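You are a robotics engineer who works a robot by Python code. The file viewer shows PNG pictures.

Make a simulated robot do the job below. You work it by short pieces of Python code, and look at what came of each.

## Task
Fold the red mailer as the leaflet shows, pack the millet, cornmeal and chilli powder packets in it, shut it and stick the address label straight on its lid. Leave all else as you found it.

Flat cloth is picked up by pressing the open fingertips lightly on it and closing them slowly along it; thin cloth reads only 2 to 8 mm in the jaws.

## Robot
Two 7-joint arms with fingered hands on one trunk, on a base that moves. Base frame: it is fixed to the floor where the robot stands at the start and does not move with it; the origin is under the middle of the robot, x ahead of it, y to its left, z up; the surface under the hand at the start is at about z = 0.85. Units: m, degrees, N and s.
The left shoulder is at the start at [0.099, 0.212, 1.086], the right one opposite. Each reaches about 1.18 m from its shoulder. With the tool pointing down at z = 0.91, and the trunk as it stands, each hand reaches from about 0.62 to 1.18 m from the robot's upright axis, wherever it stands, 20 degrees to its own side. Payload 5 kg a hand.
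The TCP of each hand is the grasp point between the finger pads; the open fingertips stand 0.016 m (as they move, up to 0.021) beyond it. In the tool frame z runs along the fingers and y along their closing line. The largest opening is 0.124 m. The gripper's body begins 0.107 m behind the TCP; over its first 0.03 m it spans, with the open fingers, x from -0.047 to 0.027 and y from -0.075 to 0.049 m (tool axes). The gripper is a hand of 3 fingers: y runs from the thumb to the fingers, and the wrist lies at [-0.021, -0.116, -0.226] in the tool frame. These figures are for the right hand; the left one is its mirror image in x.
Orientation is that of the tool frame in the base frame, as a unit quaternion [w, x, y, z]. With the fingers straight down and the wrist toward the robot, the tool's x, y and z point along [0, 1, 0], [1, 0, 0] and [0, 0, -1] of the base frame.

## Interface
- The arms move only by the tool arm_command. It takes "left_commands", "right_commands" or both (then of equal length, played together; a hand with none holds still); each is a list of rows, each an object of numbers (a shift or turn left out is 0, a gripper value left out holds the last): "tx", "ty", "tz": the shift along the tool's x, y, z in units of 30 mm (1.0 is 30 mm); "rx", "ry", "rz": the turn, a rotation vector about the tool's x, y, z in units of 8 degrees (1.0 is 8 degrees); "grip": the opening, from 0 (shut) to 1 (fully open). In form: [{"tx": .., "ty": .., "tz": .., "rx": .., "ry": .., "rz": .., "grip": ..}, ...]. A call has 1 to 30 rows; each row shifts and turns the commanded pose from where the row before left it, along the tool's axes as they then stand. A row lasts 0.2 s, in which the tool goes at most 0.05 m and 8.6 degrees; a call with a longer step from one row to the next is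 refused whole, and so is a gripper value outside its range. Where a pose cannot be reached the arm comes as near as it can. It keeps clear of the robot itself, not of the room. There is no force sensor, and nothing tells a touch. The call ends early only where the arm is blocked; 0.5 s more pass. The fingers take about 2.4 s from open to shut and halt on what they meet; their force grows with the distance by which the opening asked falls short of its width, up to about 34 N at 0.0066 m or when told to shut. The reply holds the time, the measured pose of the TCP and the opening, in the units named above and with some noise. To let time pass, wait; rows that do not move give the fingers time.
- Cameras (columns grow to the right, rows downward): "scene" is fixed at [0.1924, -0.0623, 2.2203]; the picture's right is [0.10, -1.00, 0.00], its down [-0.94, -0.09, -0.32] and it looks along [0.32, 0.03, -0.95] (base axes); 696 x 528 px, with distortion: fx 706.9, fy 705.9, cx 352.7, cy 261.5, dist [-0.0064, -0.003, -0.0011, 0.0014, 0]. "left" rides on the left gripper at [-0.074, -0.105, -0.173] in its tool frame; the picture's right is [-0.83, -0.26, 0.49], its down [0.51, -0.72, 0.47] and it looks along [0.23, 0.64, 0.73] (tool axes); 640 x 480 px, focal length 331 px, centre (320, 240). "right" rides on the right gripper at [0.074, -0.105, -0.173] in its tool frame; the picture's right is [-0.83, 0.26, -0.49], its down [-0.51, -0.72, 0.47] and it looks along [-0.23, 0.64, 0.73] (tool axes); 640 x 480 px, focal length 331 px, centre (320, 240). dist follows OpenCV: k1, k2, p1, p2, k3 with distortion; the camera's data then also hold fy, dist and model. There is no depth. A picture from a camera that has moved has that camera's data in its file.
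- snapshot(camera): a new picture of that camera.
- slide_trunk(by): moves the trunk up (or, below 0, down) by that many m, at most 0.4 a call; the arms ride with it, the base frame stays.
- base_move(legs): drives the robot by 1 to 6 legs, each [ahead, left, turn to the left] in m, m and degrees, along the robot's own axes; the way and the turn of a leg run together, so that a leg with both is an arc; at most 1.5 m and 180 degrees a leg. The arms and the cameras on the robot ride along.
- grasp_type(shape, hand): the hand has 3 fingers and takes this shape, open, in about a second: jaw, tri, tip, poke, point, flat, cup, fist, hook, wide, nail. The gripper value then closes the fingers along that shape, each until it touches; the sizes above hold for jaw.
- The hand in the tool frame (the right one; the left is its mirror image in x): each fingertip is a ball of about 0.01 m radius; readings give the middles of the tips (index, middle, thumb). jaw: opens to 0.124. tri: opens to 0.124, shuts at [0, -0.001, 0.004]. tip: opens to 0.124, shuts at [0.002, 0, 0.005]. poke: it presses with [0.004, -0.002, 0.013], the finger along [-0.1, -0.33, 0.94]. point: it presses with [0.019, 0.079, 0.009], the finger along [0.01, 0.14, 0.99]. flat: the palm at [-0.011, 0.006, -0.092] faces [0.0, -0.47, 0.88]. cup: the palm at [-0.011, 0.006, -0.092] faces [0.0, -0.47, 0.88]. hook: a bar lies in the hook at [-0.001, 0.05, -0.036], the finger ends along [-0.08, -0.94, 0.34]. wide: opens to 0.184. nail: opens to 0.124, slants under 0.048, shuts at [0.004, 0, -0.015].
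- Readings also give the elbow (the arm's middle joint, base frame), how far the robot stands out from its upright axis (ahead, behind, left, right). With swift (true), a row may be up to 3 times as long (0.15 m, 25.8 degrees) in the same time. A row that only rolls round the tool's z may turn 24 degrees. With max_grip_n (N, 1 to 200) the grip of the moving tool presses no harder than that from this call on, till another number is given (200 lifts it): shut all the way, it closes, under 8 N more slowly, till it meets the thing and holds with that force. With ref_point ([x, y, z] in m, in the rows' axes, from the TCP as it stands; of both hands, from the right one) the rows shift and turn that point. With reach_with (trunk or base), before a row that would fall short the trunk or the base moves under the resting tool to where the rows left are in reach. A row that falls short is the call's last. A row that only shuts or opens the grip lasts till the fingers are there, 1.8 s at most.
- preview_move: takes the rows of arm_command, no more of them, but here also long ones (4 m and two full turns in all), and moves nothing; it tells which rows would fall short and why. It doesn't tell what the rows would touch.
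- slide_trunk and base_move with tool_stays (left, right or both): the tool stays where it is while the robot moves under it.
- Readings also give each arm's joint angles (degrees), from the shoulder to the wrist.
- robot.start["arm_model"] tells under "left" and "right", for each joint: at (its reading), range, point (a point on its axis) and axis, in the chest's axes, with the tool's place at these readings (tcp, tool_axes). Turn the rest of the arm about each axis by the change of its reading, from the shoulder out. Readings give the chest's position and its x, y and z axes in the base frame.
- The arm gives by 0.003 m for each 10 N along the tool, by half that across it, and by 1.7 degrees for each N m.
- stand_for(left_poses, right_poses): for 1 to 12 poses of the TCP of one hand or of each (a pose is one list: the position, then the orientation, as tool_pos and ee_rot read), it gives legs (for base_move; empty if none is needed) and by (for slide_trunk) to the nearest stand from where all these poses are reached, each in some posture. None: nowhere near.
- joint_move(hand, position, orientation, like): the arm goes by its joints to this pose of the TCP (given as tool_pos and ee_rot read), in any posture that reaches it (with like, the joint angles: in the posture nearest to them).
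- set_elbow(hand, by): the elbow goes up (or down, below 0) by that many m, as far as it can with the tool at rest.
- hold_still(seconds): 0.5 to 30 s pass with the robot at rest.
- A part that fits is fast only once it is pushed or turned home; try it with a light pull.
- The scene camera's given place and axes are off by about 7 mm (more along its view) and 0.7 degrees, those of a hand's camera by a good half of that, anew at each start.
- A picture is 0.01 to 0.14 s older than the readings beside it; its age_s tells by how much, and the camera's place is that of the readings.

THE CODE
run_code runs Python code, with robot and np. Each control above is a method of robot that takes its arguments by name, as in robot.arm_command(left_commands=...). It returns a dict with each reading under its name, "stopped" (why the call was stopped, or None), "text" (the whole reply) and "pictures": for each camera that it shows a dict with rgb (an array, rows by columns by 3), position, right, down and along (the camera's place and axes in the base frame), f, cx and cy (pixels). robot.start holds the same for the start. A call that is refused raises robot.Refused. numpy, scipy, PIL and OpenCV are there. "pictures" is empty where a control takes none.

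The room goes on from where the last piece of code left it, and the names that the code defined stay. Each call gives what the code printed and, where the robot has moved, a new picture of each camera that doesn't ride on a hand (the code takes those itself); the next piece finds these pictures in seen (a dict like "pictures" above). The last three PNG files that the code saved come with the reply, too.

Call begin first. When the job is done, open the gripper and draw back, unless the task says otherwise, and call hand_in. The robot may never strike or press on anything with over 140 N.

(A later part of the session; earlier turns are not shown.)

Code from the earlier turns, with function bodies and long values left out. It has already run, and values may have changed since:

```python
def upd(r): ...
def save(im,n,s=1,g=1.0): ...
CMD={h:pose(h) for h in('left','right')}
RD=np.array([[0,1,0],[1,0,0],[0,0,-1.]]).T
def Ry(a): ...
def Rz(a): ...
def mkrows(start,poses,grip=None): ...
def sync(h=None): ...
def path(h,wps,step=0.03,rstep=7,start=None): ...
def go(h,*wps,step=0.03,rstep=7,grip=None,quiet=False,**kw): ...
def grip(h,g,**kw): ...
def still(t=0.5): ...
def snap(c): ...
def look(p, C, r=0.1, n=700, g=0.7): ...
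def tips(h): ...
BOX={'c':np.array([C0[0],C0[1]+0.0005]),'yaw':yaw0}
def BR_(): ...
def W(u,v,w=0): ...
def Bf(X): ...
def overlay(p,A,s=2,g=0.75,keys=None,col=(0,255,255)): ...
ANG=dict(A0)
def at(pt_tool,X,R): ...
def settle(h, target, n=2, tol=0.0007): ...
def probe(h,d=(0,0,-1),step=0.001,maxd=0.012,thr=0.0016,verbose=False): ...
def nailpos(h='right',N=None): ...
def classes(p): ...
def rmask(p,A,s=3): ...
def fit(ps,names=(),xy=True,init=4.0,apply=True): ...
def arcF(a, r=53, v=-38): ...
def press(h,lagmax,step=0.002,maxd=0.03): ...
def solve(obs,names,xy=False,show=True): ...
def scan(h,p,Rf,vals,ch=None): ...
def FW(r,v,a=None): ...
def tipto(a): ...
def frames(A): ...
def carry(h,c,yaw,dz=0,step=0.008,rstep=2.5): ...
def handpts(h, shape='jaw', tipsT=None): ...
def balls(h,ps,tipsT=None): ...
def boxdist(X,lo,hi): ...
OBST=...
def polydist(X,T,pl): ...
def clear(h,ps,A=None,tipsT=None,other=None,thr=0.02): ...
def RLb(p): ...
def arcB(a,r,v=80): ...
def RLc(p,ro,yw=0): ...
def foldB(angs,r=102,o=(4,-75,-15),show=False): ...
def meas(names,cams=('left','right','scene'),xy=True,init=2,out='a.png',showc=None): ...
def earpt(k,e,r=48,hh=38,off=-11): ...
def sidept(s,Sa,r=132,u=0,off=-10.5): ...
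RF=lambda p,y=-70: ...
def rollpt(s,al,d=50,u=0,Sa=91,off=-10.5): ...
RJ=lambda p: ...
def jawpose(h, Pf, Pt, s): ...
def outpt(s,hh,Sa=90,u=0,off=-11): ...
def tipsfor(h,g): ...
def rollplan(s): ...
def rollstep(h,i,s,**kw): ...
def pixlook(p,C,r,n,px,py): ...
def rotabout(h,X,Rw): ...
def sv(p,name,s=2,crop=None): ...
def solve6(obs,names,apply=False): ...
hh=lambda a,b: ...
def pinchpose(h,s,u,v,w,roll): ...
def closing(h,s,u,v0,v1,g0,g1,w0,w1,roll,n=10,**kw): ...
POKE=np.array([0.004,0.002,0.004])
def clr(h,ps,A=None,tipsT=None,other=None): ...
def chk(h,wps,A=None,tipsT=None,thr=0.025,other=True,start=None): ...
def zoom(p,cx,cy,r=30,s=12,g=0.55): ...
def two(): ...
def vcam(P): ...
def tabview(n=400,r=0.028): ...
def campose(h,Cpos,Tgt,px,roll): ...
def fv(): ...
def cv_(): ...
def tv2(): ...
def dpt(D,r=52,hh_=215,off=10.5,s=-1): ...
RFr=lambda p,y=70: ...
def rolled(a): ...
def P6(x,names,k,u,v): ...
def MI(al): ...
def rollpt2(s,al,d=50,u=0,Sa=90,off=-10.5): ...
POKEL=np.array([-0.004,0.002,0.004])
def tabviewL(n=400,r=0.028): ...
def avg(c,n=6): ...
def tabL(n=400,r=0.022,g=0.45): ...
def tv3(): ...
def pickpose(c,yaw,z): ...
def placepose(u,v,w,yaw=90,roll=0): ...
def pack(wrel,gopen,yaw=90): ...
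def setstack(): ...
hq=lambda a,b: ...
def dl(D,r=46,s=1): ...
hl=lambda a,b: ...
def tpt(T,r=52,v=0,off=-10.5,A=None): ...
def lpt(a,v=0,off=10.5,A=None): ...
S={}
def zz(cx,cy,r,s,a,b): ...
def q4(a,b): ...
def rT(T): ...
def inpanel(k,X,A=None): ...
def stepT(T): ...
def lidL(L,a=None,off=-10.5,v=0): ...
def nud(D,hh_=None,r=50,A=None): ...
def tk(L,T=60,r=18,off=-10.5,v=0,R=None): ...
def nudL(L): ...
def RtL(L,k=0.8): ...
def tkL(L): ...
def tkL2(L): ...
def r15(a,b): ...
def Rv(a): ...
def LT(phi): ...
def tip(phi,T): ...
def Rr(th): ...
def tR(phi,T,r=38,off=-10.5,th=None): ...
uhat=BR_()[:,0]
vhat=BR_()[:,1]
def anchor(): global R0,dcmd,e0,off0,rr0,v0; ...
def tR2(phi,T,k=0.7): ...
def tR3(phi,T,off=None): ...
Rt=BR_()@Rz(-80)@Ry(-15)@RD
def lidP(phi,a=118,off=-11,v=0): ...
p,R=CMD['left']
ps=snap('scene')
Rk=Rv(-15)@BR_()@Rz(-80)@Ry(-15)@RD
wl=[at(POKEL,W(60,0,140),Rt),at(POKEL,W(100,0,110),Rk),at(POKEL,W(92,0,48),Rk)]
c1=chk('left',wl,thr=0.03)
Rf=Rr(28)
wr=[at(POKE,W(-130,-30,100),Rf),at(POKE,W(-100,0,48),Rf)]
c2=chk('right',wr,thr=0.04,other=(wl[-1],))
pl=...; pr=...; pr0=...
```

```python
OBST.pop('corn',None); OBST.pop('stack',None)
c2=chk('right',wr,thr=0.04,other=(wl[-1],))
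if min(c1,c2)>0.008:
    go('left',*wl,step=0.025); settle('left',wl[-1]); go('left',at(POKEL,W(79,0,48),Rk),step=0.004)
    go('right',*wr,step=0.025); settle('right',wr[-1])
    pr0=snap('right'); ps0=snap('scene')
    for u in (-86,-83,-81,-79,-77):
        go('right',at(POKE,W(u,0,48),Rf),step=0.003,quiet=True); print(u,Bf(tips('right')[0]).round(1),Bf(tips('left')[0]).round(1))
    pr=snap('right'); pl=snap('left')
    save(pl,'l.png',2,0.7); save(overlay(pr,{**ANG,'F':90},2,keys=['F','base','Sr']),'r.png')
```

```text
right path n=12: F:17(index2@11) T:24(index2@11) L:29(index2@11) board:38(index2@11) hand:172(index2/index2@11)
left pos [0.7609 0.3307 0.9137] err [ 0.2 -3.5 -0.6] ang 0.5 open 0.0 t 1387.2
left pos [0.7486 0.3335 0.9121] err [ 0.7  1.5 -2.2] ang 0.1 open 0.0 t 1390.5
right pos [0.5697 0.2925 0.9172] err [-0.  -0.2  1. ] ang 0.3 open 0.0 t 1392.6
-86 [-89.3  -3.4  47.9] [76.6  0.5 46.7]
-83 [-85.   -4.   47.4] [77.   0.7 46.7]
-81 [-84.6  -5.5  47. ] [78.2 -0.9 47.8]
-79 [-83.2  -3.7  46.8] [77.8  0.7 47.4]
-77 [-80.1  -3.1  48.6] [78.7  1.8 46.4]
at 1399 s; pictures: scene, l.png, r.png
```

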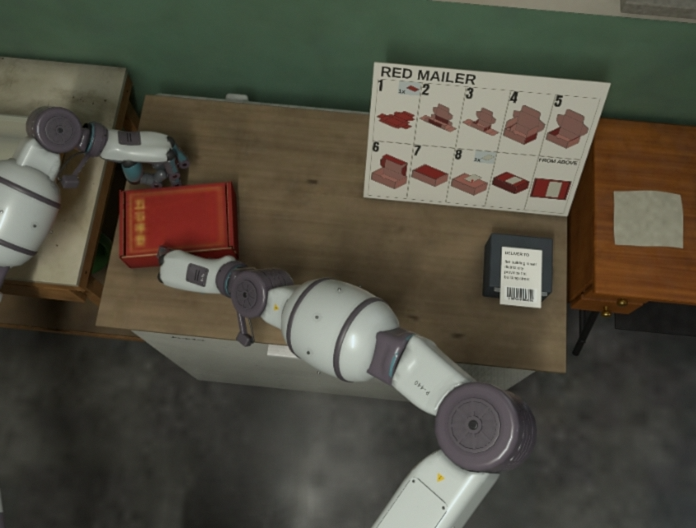

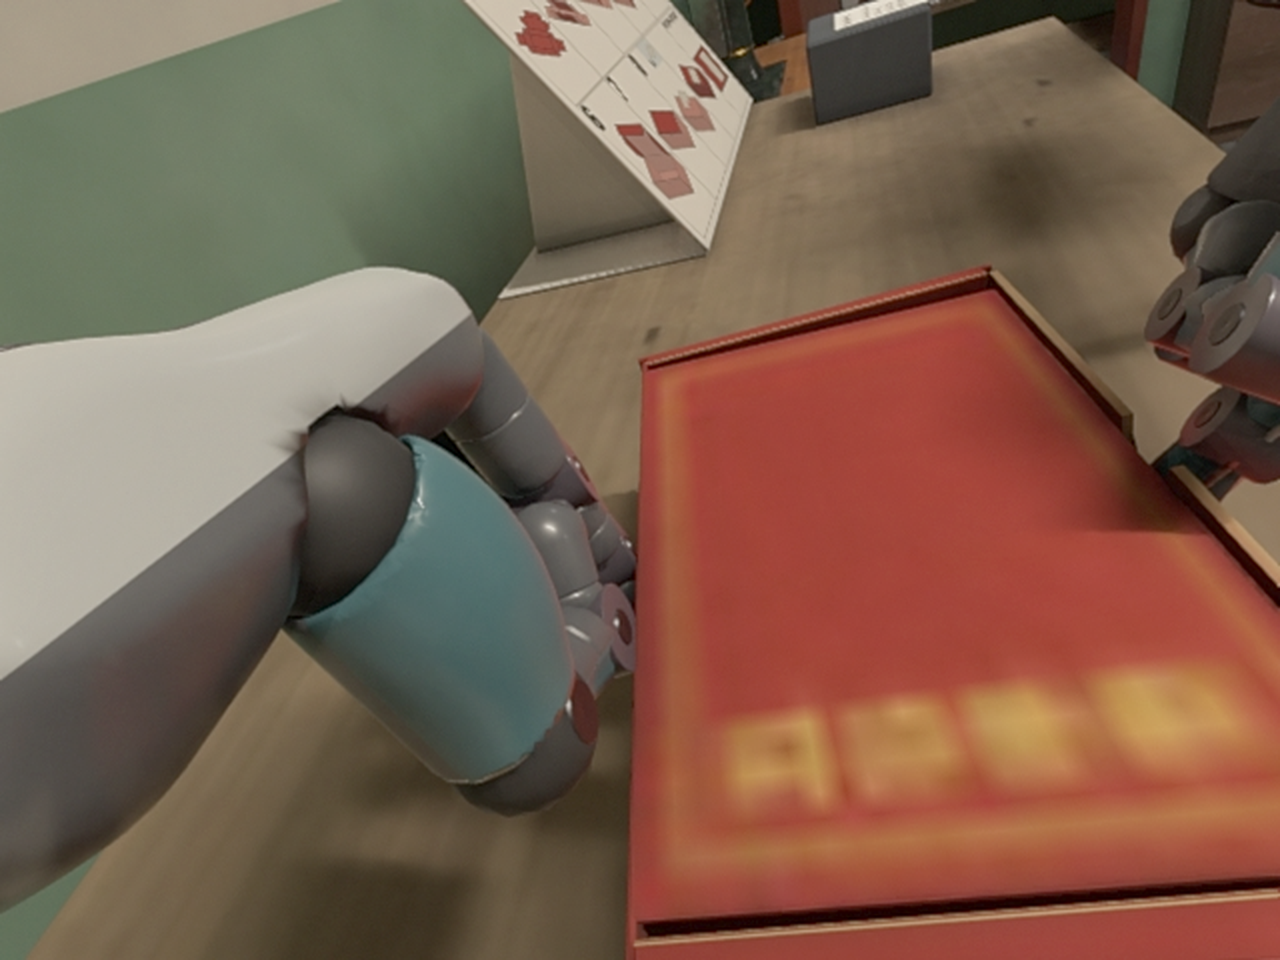

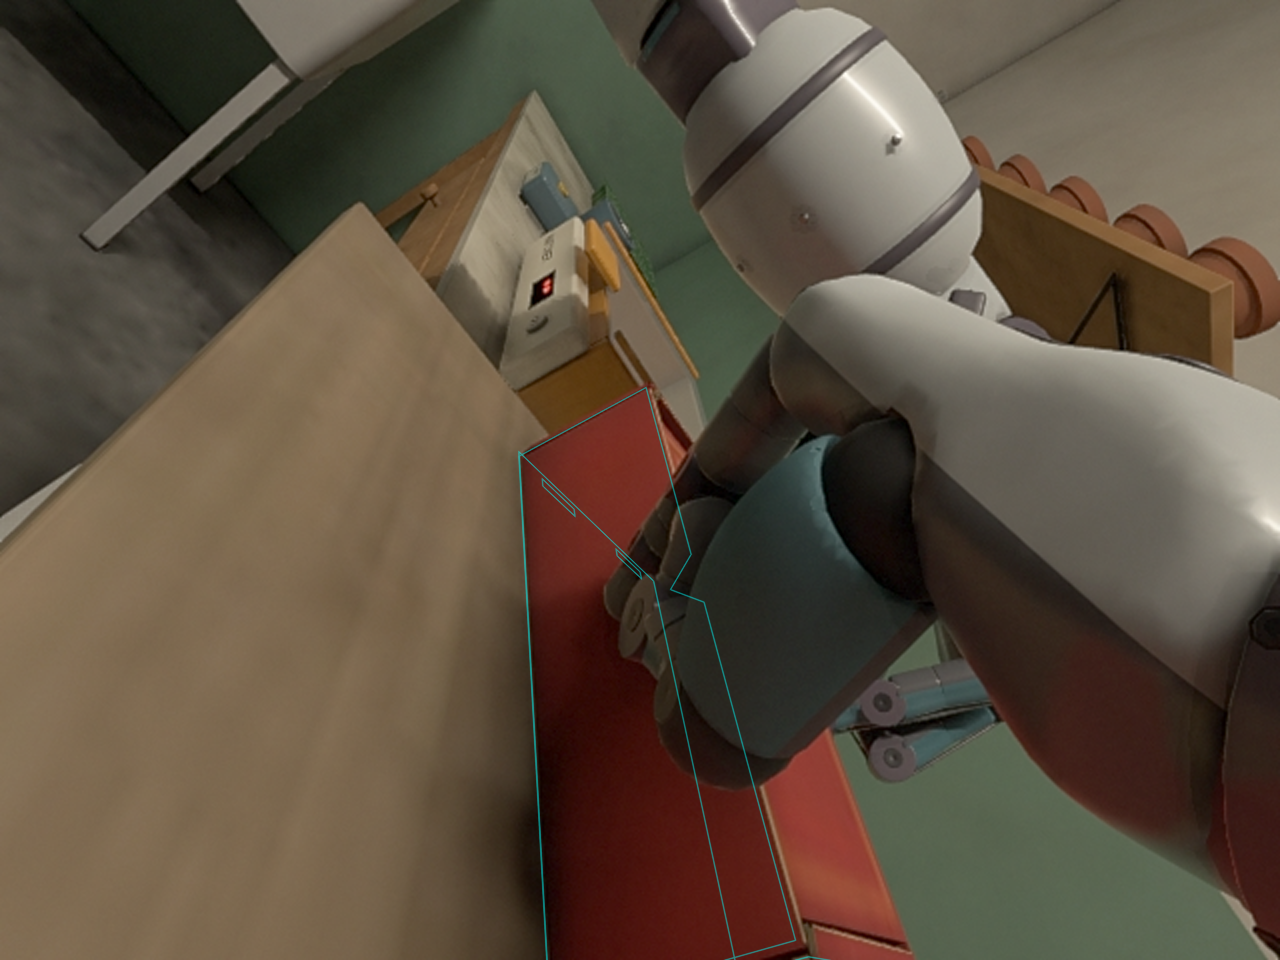

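```python
go('right',at(POKE,W(-75.5,0,48),Rf),step=0.003,quiet=True); still(1.0)
pl0=snap('left')
go('right',at(POKE,W(-100,0,48),Rf),step=0.004); still(2.0)
pl=snap('left')
save(np.hstack([look(pl0,W(-70,-30,70),0.06,600),look(pl,W(-70,-30,70),0.06,600)]),'l.png')
```

```text
right pos [0.5691 0.2902 0.9171] err [-0.6 -2.5  0.9] ang 0.4 open 0.0 t 1402.6
at 1405 s; pictures: scene, l.png
```

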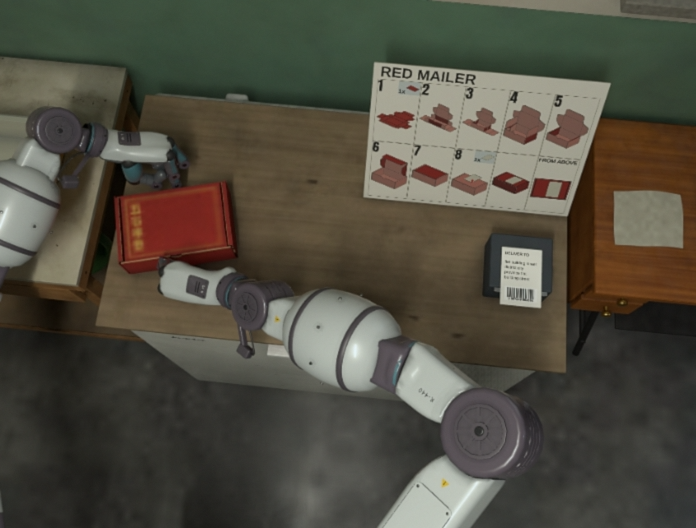

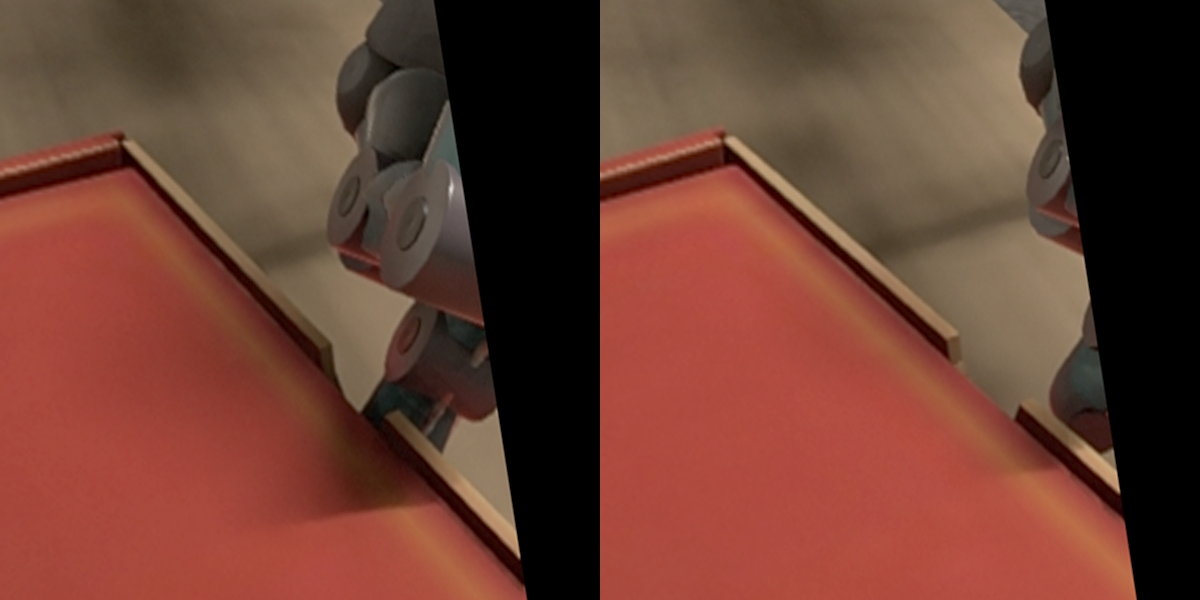

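```python
p,R=CMD['left']; pR,RR=CMD['right']
RtR=BR_()@Rz(60)@Ry(-15)@RD
wl=[p+uhat*0.015,at(POKEL,W(95,0,130),Rt),at(POKEL,W(20,110,135),Rt)]
wr=[pR-uhat*0.015,at(POKE,W(-115,-20,130),Rf),at(POKE,W(-20,-115,135),RtR)]
chk('left',wl,thr=0.015); chk('right',wr,thr=0.015,other=(wl[-1],))
go('left',*wl,step=0.025); go('right',*wr,step=0.025); still(1.0)
pl=snap('left'); pr=snap('right'); ps=snap('scene')
save(pl,'l.png',2,0.7); save(pr,'r.png',2,0.7); save(zoom(ps,178,225,70,7),'a.png')
```

```text
left path n=21: B:9(index2@0) hand:135(index2/middle1@19)
right path n=22: hand:141(middle1/index2@0)
left pos [0.6688 0.4307 1.0033] err [-1.2  0.8  1. ] ang 0.3 open 0.0 t 1407.2
right pos [0.6689 0.1926 1.0057] err [-0.8 -0.5  3.4] ang 0.5 open 0.0 t 1409.9
at 1411 s; pictures: scene, l.png, r.png, a.png
```

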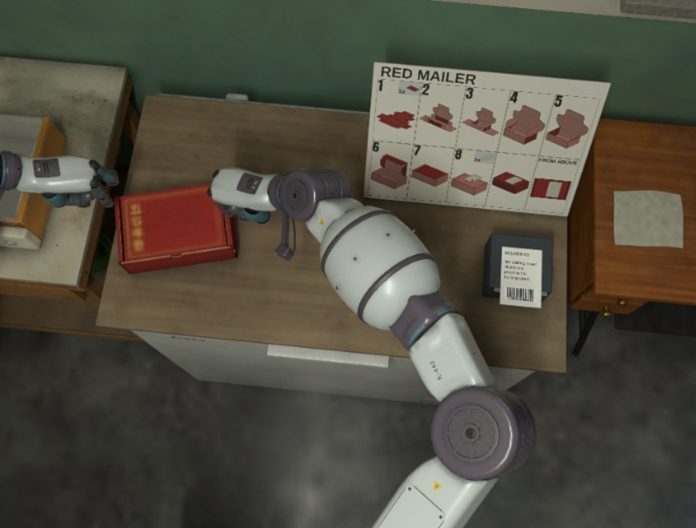

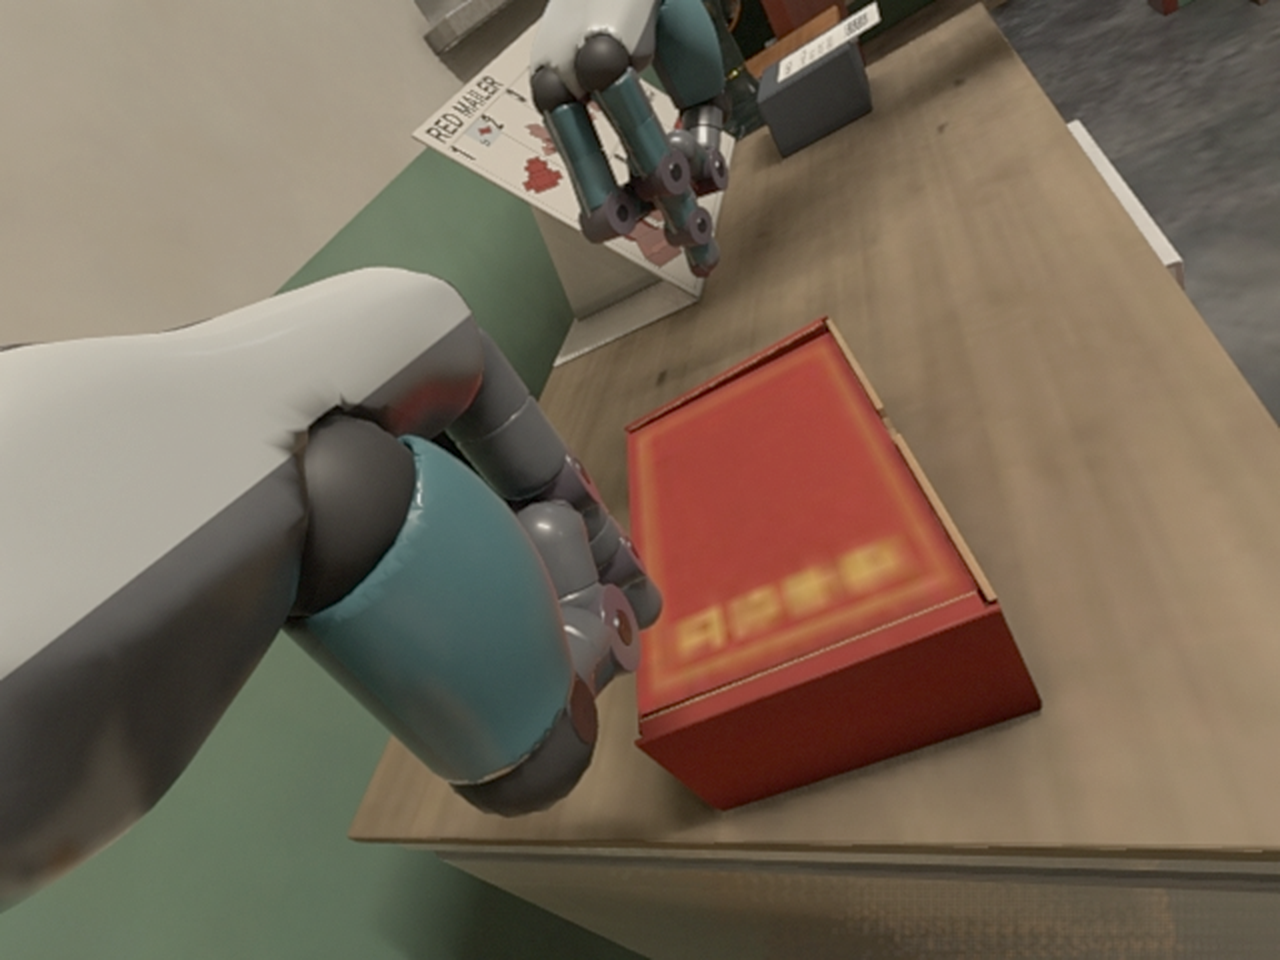

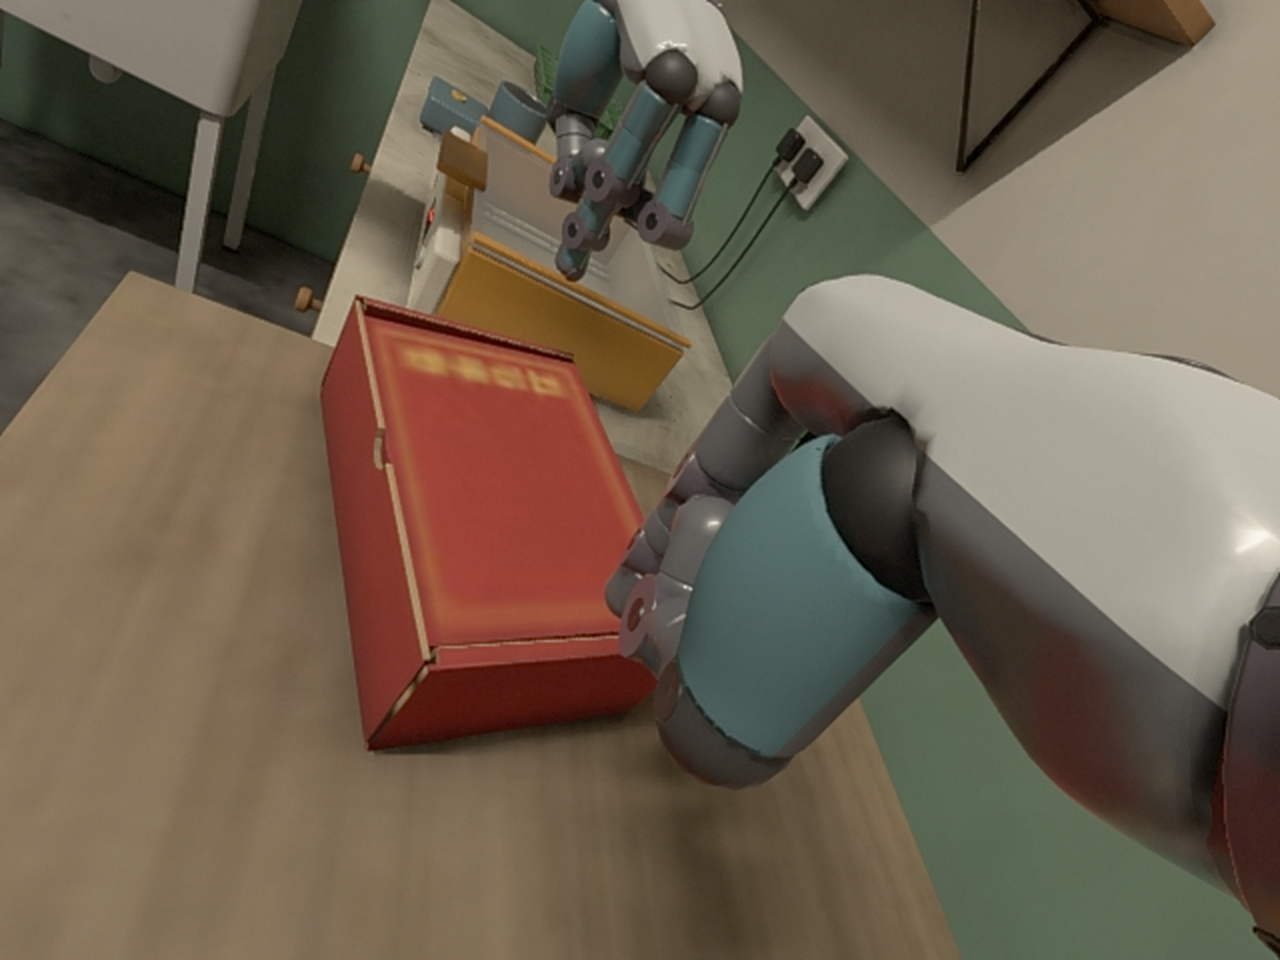

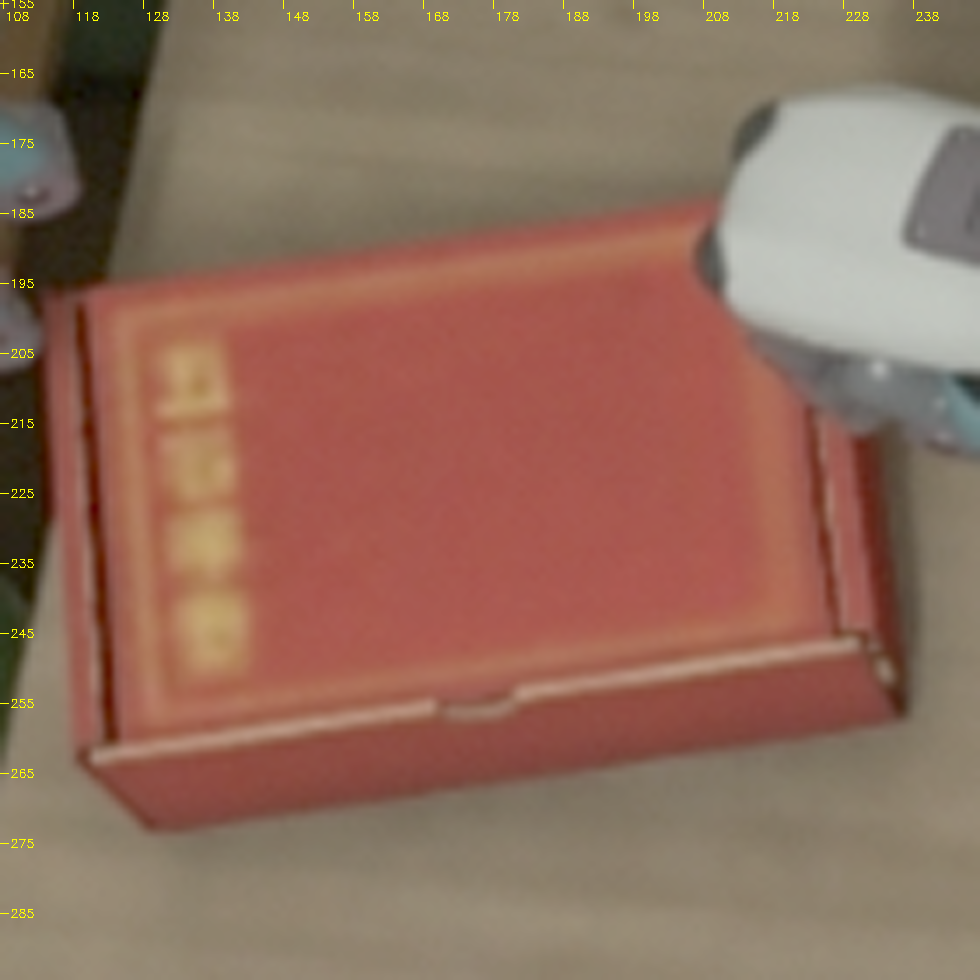

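```python
ANG['F']=90; ANG['B']=91; ANG['L']=LT(-1.5)
obs=[(pl,'Sl',(70,179,-1.2),hh(638,741)),(pl,'Sl',(-70,179,-1.2),hh(1000,609)),(pl,'Sl',(70,107,-1.2),hh(721,809)),(pl,'Sl',(-70,107,-1.2),hh(1041,709)),(pl,'Sr',(70,-179,-1.2),hh(625,427)),(pl,'Sr',(-70,-179,-1.2),hh(826,318)),
(pr,'Sr',(-70,-179,-1.2),hh(431,668)),(pr,'Sr',(-70,-107,-1.2),hh(370,749)),(pr,'Sr',(70,-107,-1.2),hh(624,713)),(pr,'Sl',(-70,179,-1.2),hh(358,296)),(pr,'Sl',(70,179,-1.2),hh(571,353))]
solve(obs,[],xy=True) if False else solve(obs,['Sl','Sr'],xy=True)
uhat=BR_()[:,0]; vhat=BR_()[:,1]
save(overlay(pl,ANG,3,keys=['L','F','Sr','Sl','Ml','Mr'])[400:1300,850:1650],'l.png'); save(overlay(pr,ANG,3,keys=['L','F','Sr','Sl','Ml','Mr'])[400:1200,400:1100],'r.png')
```

```text
{'Sl': 90.0, 'Sr': 90.9} [0.6642 0.3185] 13.9 res [-1.4  2.1 -0.7 -0.5  0.5  1.9  1.3 -0.2 -1.1  1.2 -0.5 -0.6 -0.8  0.3 -2.2  2.4  0.9  0.1 -0.3  0.7  1.2  1.5]
at 1411 s; pictures: l.png, r.png
```

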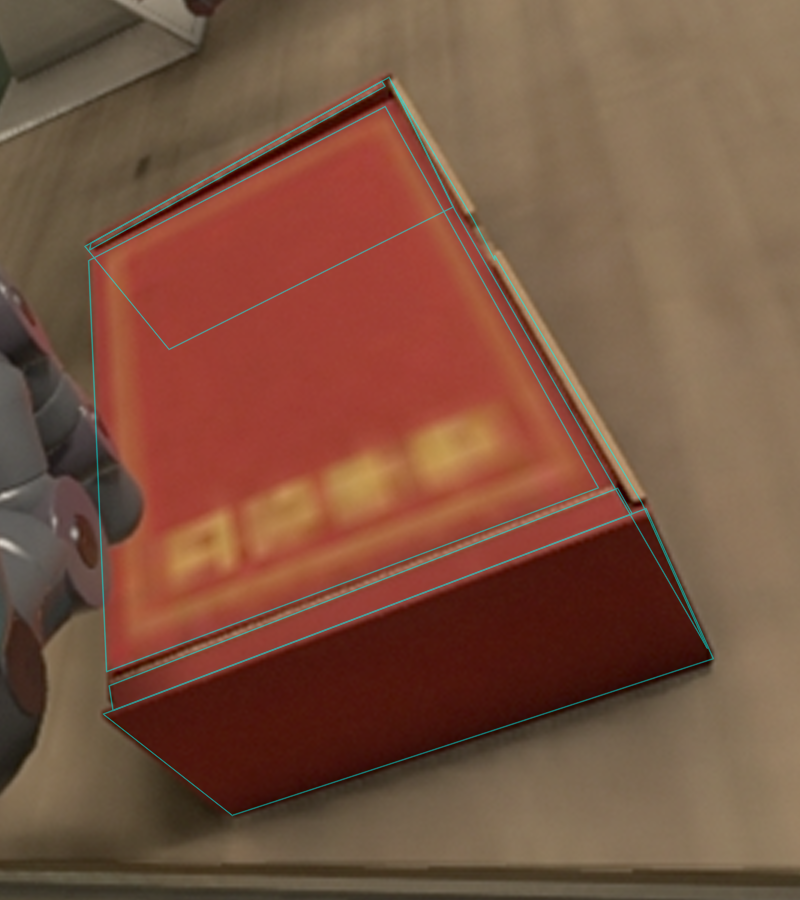

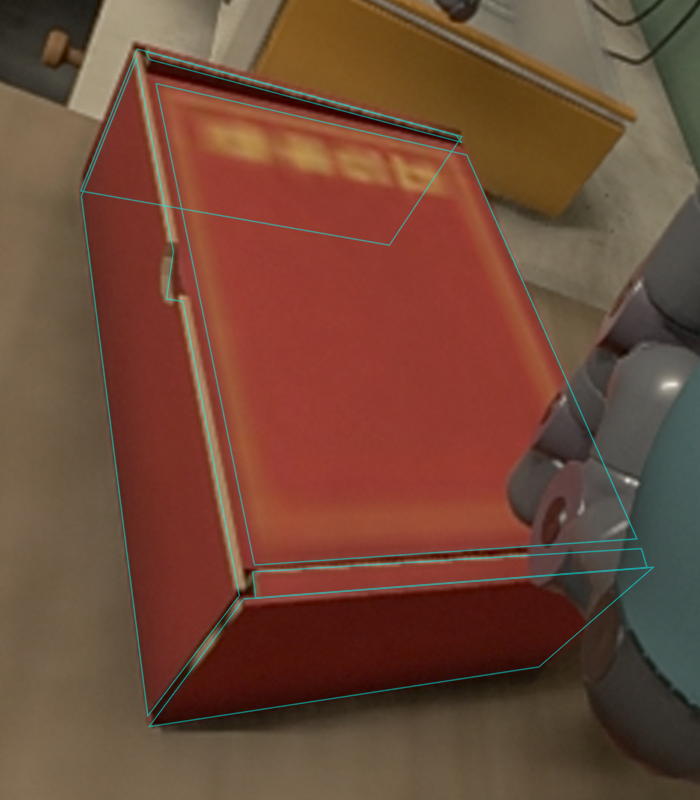

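```python
Rt=BR_()@Rz(-80)@Ry(-17)@RD
P1=at(POKEL,W(0,102.5,92),Rt)
go('left',at(POKEL,W(0,102.5,115),Rt),P1,step=0.015); settle('left',P1)
prA=snap('right')
go('left',at(POKEL,W(0,102.5,86),Rt),step=0.003,quiet=True)
press('left',0.011,step=0.002,maxd=0.02); still(0.7)
prB=snap('right')
go('left',P1,step=0.003,tolp=0.02); still(1.0)
prC=snap('right')
save(np.vstack([look(p,W(-20,102,72),0.06,1200,0.6)[430:750] for p in (prA,prB,prC)]),'a.png')
```

```text
left pos [0.6411 0.4221 0.9587] err [-0.8 -0.3 -0.5] ang 0.4 open 0.0 t 1412.7
left lags [0.7, 2.6, 3.9, 5.5, 6.5, 7.2, 8.7, 11.6] ang 0.8 tips [[-1.6, 101.8, 79.9], [10.5, 128.3, 135.9], [-9.0, 122.2, 130.1]]
left pos [0.6416 0.4223 0.9589] err [-0.3 -0.1 -0.3] ang 0.4 open 0.0 t 1423.1
at 1424 s; pictures: scene, a.png
```

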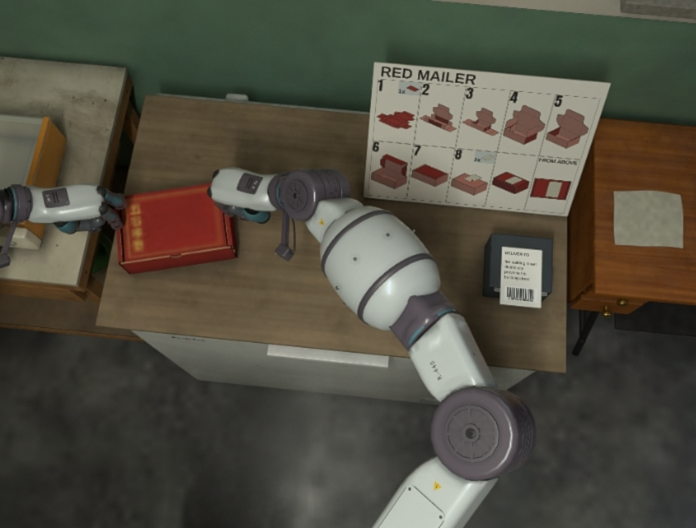

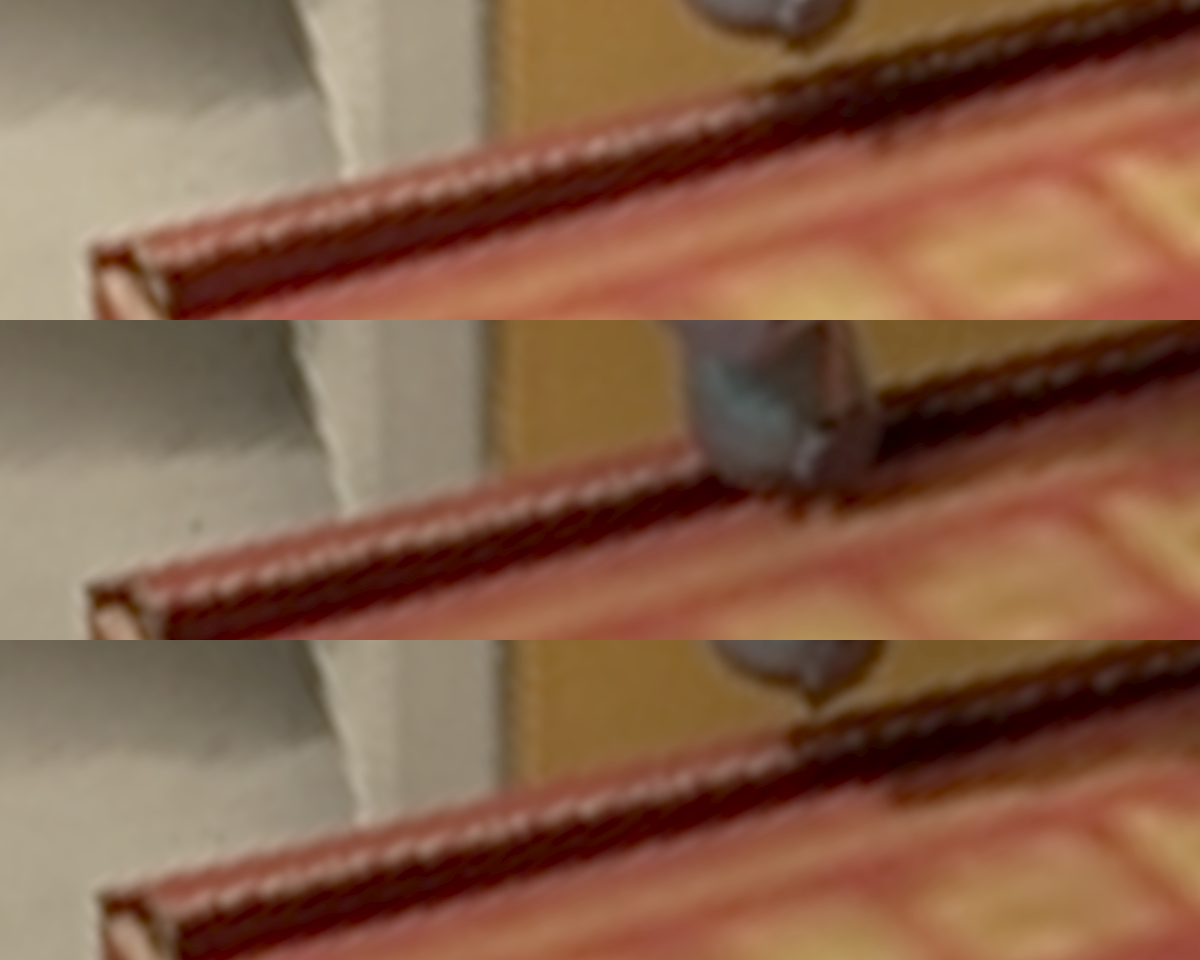

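```python
go('left',at(POKEL,W(10,115,130),Rt),step=0.02)
RtR=BR_()@Rz(60)@Ry(-17)@RD
P1=at(POKE,W(0,-102.5,92),RtR)
go('right',at(POKE,W(0,-102.5,115),RtR),P1,step=0.015); settle('right',P1)
plA=snap('left')
go('right',at(POKE,W(0,-102.5,86),RtR),step=0.003,quiet=True)
press('right',0.011,step=0.002,maxd=0.02); still(0.7)
plB=snap('left')
go('right',P1,step=0.003,tolp=0.02); still(1.0)
plC=snap('left')
save(np.vstack([look(p,W(-20,-102,72),0.06,1200,0.6)[430:750] for p in (plA,plB,plC)]),'a.png')
go('right',at(POKE,W(-10,-125,150),RtR),step=0.02)
```

```text
left pos [0.6488 0.4367 0.9967] err [ 0.2 -0.3 -0.5] ang 0.4 open 0.0 t 1425.1
right pos [0.6897 0.2135 0.9598] err [-2.1 -1.5  0.6] ang 0.3 open 0.0 t 1426.7
right lags [-1.5, -0.6, 1.3, 3.2, 4.8, 6.8, 9.2, 10.9, 12.3] ang 0.9 tips [[0.1, -102.2, 79.8], [3.3, -132.0, 134.5], [-14.4, -118.2, 129.0]]
right pos [0.691  0.2136 0.9594] err [-0.8 -1.4  0.2] ang 0.3 open 0.0 t 1438.1
right pos [0.6876 0.1883 1.0167] err [ 0.  -2.4 -0.5] ang 0.2 open 0.0 t 1441.2
at 1441 s; pictures: scene, a.png
```

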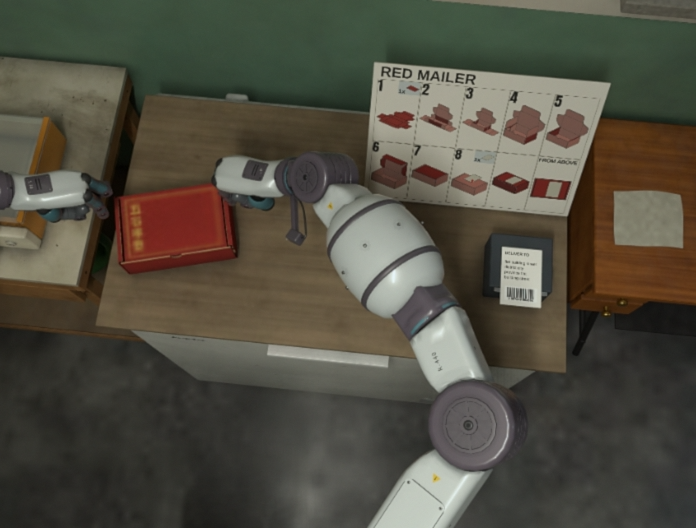

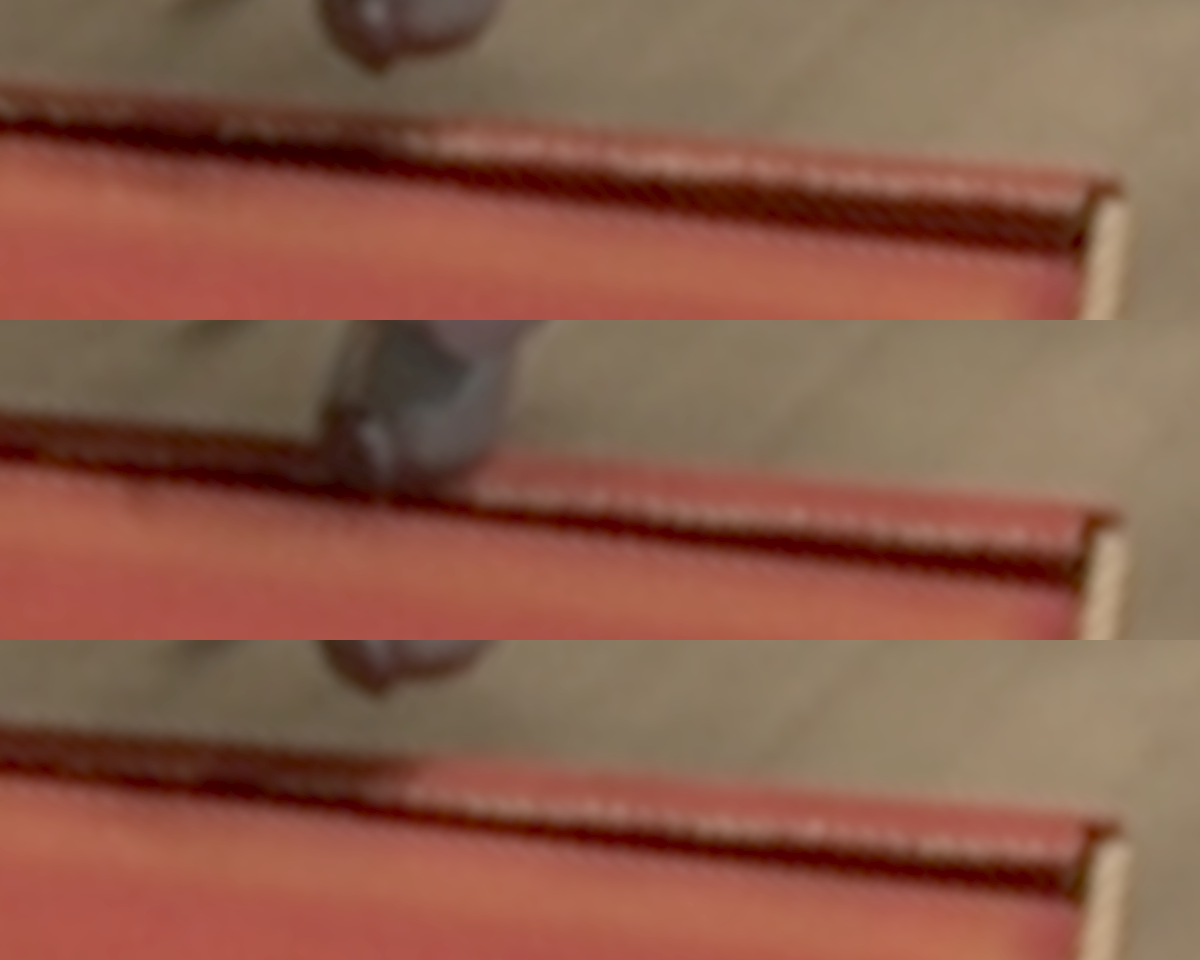

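```python
Pm=at(POKE,W(0,-115,130),BR_()@Rz(70)@Ry(-17)@RD)
go('right',Pm,step=0.02)
P1=at(POKEL,W(0,101.5,92),Rt)
go('left',at(POKEL,W(0,101.5,115),Rt),P1,step=0.015); settle('left',P1)
prA=snap('right')
go('left',at(POKEL,W(0,101.5,86),Rt),step=0.003,quiet=True)
press('left',0.015,step=0.002,maxd=0.024); still(0.7)
prB=snap('right')
go('left',P1,step=0.003,tolp=0.02); still(1.0)
prC=snap('right')
save(np.vstack([look(p,W(-20,102,72),0.06,1200,0.6)[430:750] for p in (prA,prB,prC)]),'a.png')
go('left',at(POKEL,W(10,115,130),Rt),step=0.02)
```

```text
right pos [0.6949 0.2024 0.9968] err [-0.6 -1.  -0.4] ang 0.3 open 0.0 t 1442.6
left pos [0.6419 0.4205 0.9571] err [-0.2 -1.  -2.1] ang 0.4 open 0.0 t 1443.8
left lags [0.4, -0.3, 1.4, 1.9, 4.7, 6.7, 8.2, 10.5, 12.5, 14.4, 14.8, 16.7] ang 0.9 tips [[-1.0, 102.2, 77.8], [11.7, 129.9, 134.5], [-8.4, 123.2, 128.3]]
left pos [0.6418 0.421  0.959 ] err [-0.3 -0.5 -0.2] ang 0.3 open 0.0 t 1456.7
left pos [0.6482 0.4383 0.9966] err [-0.4  1.3 -0.6] ang 0.4 open 0.0 t 1458.7
at 1459 s; pictures: scene, a.png
```

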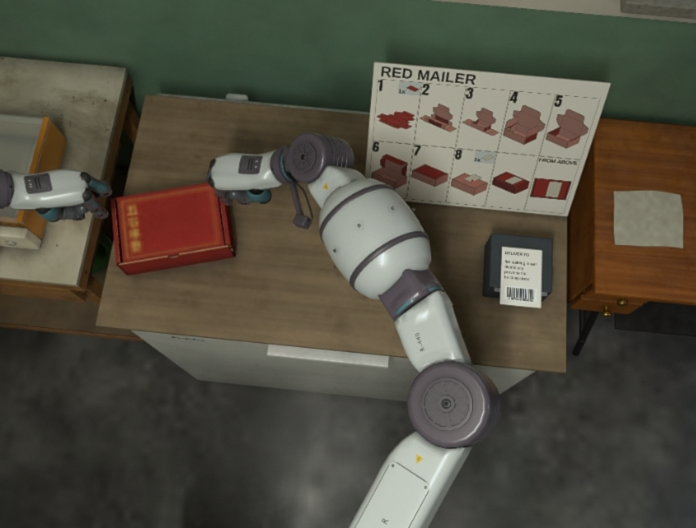

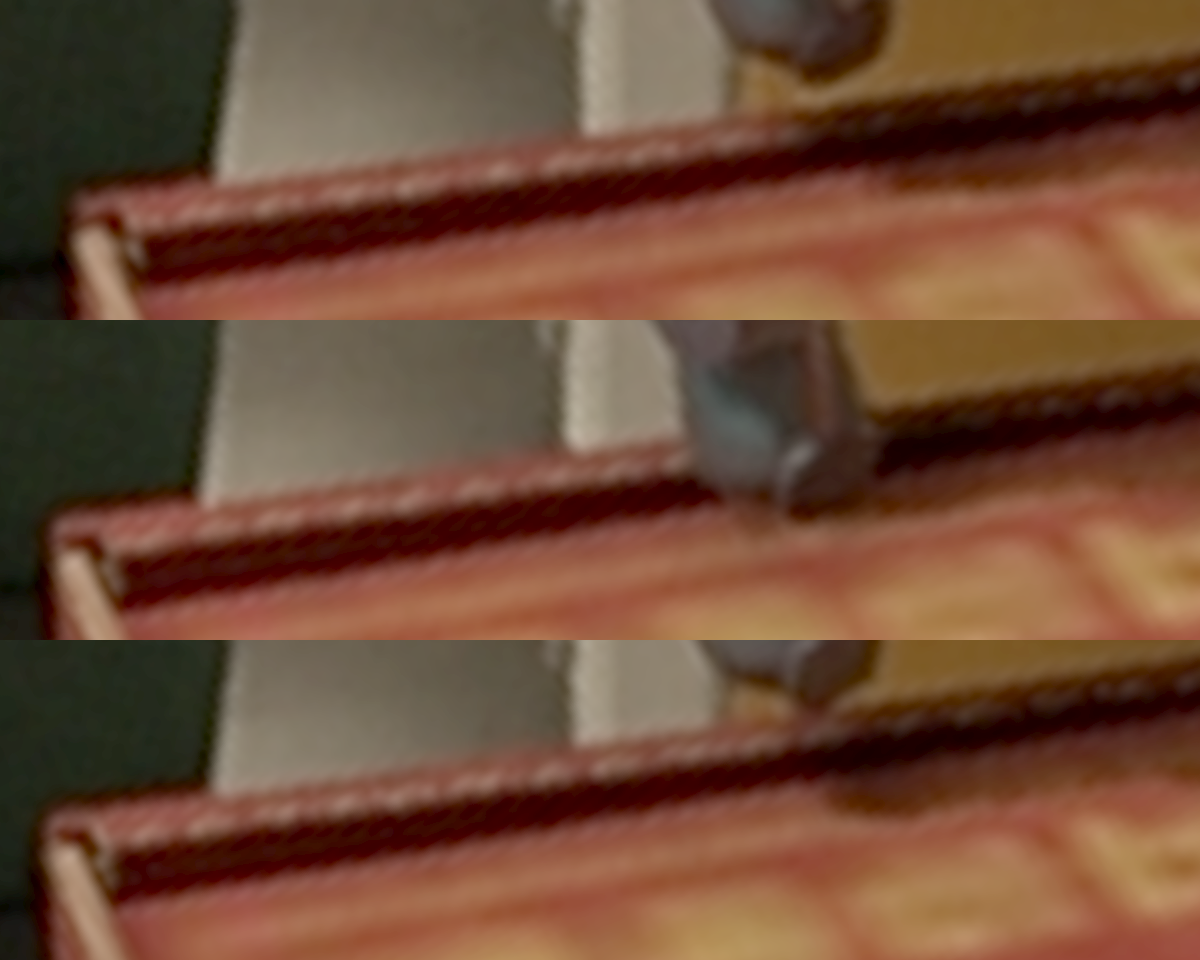

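```python
go('right',(np.array([0.58,0.0,1.08]),Rz(30)@RD))
go('left',(np.array([0.66,0.49,1.03]),Rz(-40)@RD))
r=upd(robot.grasp_type(shape='jaw',hand='left')); still(1.0); sync('left')
grip('left',0.72); still(0.5)
pl=snap('left'); pr=snap('right'); ps=snap('scene')
save(zoom(ps,178,225,70,7),'a.png'); save(pl,'l.png',2,0.7)
```

```text
right hand would fall short: row 7, 8, 9 (row 7: joint 1, 7 at its end (1 is at the shoulder); short by 0.01 m and 2.0 degrees; another posture of the arm reaches the last pose; with reach_with the robot looks for a place from which the rows are in reach)
right fingertips at the last pose, as now bent (base frame): [[0.579, 0.004, 1.077], [0.582, -0.015, 1.137], [0.572, 0.005, 1.131]]
Traceback (most recent call last):
  File "code240", line 1, in <module>
    go('right',(np.array([0.58,0.0,1.08]),Rz(30)@RD))
    ~~^^^^^^^^^^^^^^^^^^^^^^^^^^^^^^^^^^^^^^^^^^^^^^^
  File "code3", line 53, in go
    return play({h:path(h,wps,step,rstep)},{h:grip} if grip is not None else {},quiet=quiet,**kw)
  File "code11", line 14, in play
    if 'fall short' in t: print(t); raise Halt('preview')
                                    ^^^^^^^^^^^^^^^^^^^^^
Halt: preview
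at 1459 s; pictures: scene
```

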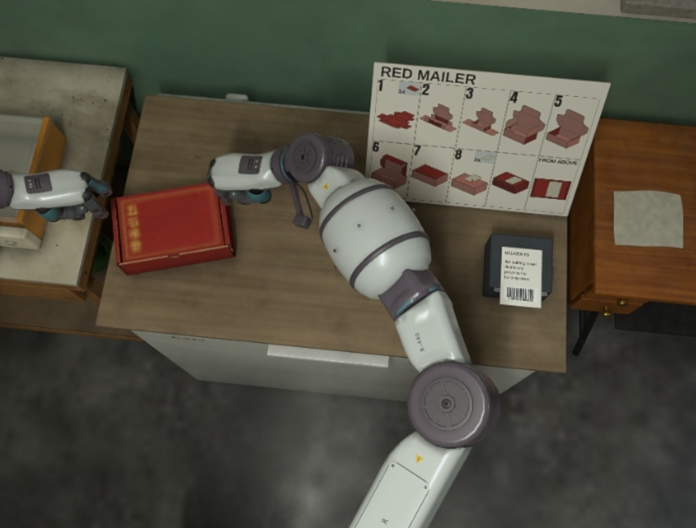

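```python
print(S['last']['right_joint angles'],S['last']['left_joint angles'])
print([ (j['range']) for j in robot.start['arm_model']['right']['joints']] if 'joints' in robot.start['arm_model']['right'] else robot.start['arm_model']['right'])
def pv(h,w,step=0.03,rstep=7):
    ps_=path(h,w,step,rstep)
    if len(ps_)>30: ps_=[ps_[int(round(i))] for i in np.linspace(0,len(ps_)-1,30)]
    t=robot.preview_move(**{h+'_commands':mkrows(CMD[h],ps_,None)})['text'].split('\n')[0]; print(t[:260]); return 'fall short' not in t
for w in ([(np.array([0.60,0.02,1.03]),Rz(50)@Ry(-35)@RD)],[(np.array([0.60,0.0,1.03]),Rz(30)@Ry(-45)@RD)],[(np.array([0.62,0.02,1.02]),CMD['right'][1])]):
    pv('right',w)
```

```text
[145.3, 29.1, -113.0, 69.5, -20.5, 53.6, 111.8] [113.0, 53.5, -58.7, 87.3, 112.1, -65.5, -37.0]
{'at': [102.12, 61.77, -28.75, 127.45, -108.04, 107.12, -131.46], 'range': [[-66.0, 170.0], [-23.0, 147.0], [-147.0, 147.0], [2.0, 144.0], [-164.0, 164.0], [-115.0, 115.0], [-172.0, 172.0]], 'point': [[0.02, -0.128, 0.0], [0.02, -0.2117, 0.0], [0.0864, -0.3382, 0.0143], [0.2495, -0.6251, 0.0815], [0.2538, -0.544, 0.2026], [0.2242, -0.3289, 0.41], [0.2769, -0.3289, 0.3941]], 'axis': [[0.0, -1.0, 0.0], [0.21, 0.0, -0.9777], [0.4625, -0.881, 0.0993], [-0.8562, -0.4147, 0.308], [-0.0985, 0.7164, 0.6907], [-0.217, 0.6619, -0.7175], [0.9572, -0.0001, -0.2895]], 'slides': [False, False, False, False, False, False, False], 'tcp': [0.4508, -0.3075, 0.2963], 'tool_axes': [[0.0, 1.0, -0.0003], [0.8073, 0.0002, 0.5902], [0.5902, -0.0002, -0.8073]]}
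every row is in reach
every row is in reach
every row is in reach
at 1459 s; pictures: scene
```

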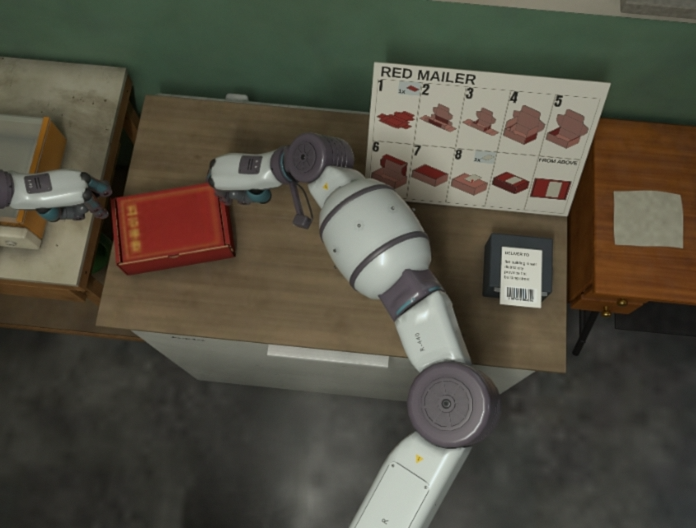

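```python
w=[(np.array([0.60,0.0,1.03]),Rz(50)@Ry(-35)@RD)]
chk('right',w,thr=0.08); go('right',*w)
w=[(np.array([0.66,0.49,1.03]),Rz(-30)@RD)]
chk('left',w,thr=0.05); go('left',*w)
r=upd(robot.grasp_type(shape='jaw',hand='left')); still(1.0); sync('left')
grip('left',0.72); still(0.5)
pl=snap('left'); pr=snap('right'); ps=snap('scene')
save(pr,'r.png',2,0.7); save(pl,'l.png',2,0.7)
```

```text
right path n=19: Sr:52(index2@0) Mr:52(index2@0) Ir:53(index2@0) L:58(index2@0) Dr:59(index2@0) FEr:60(index2@0) BEr:67(index2@0) F:78(index2@1) T:79(index2@0) hand:188(middle1/middle1@0)
right pos [ 0.6034 -0.0004  1.0277] err [ 3.4 -0.4 -2.3] ang 0.3 open 0.0 t 1460.9
left path n=8: hand:407(middle1/index2@0)
left pos [0.6595 0.4903 1.0286] err [-0.5  0.3 -1.4] ang 0.4 open 0.0 t 1462.5
left opening 0.0892 [[-0.0091, 0.0557, 0.0047], [0.016, 0.0549, 0.0058], [-0.0006, -0.0549, 0.0031]]
at 1466 s; pictures: scene, r.png, l.png
```

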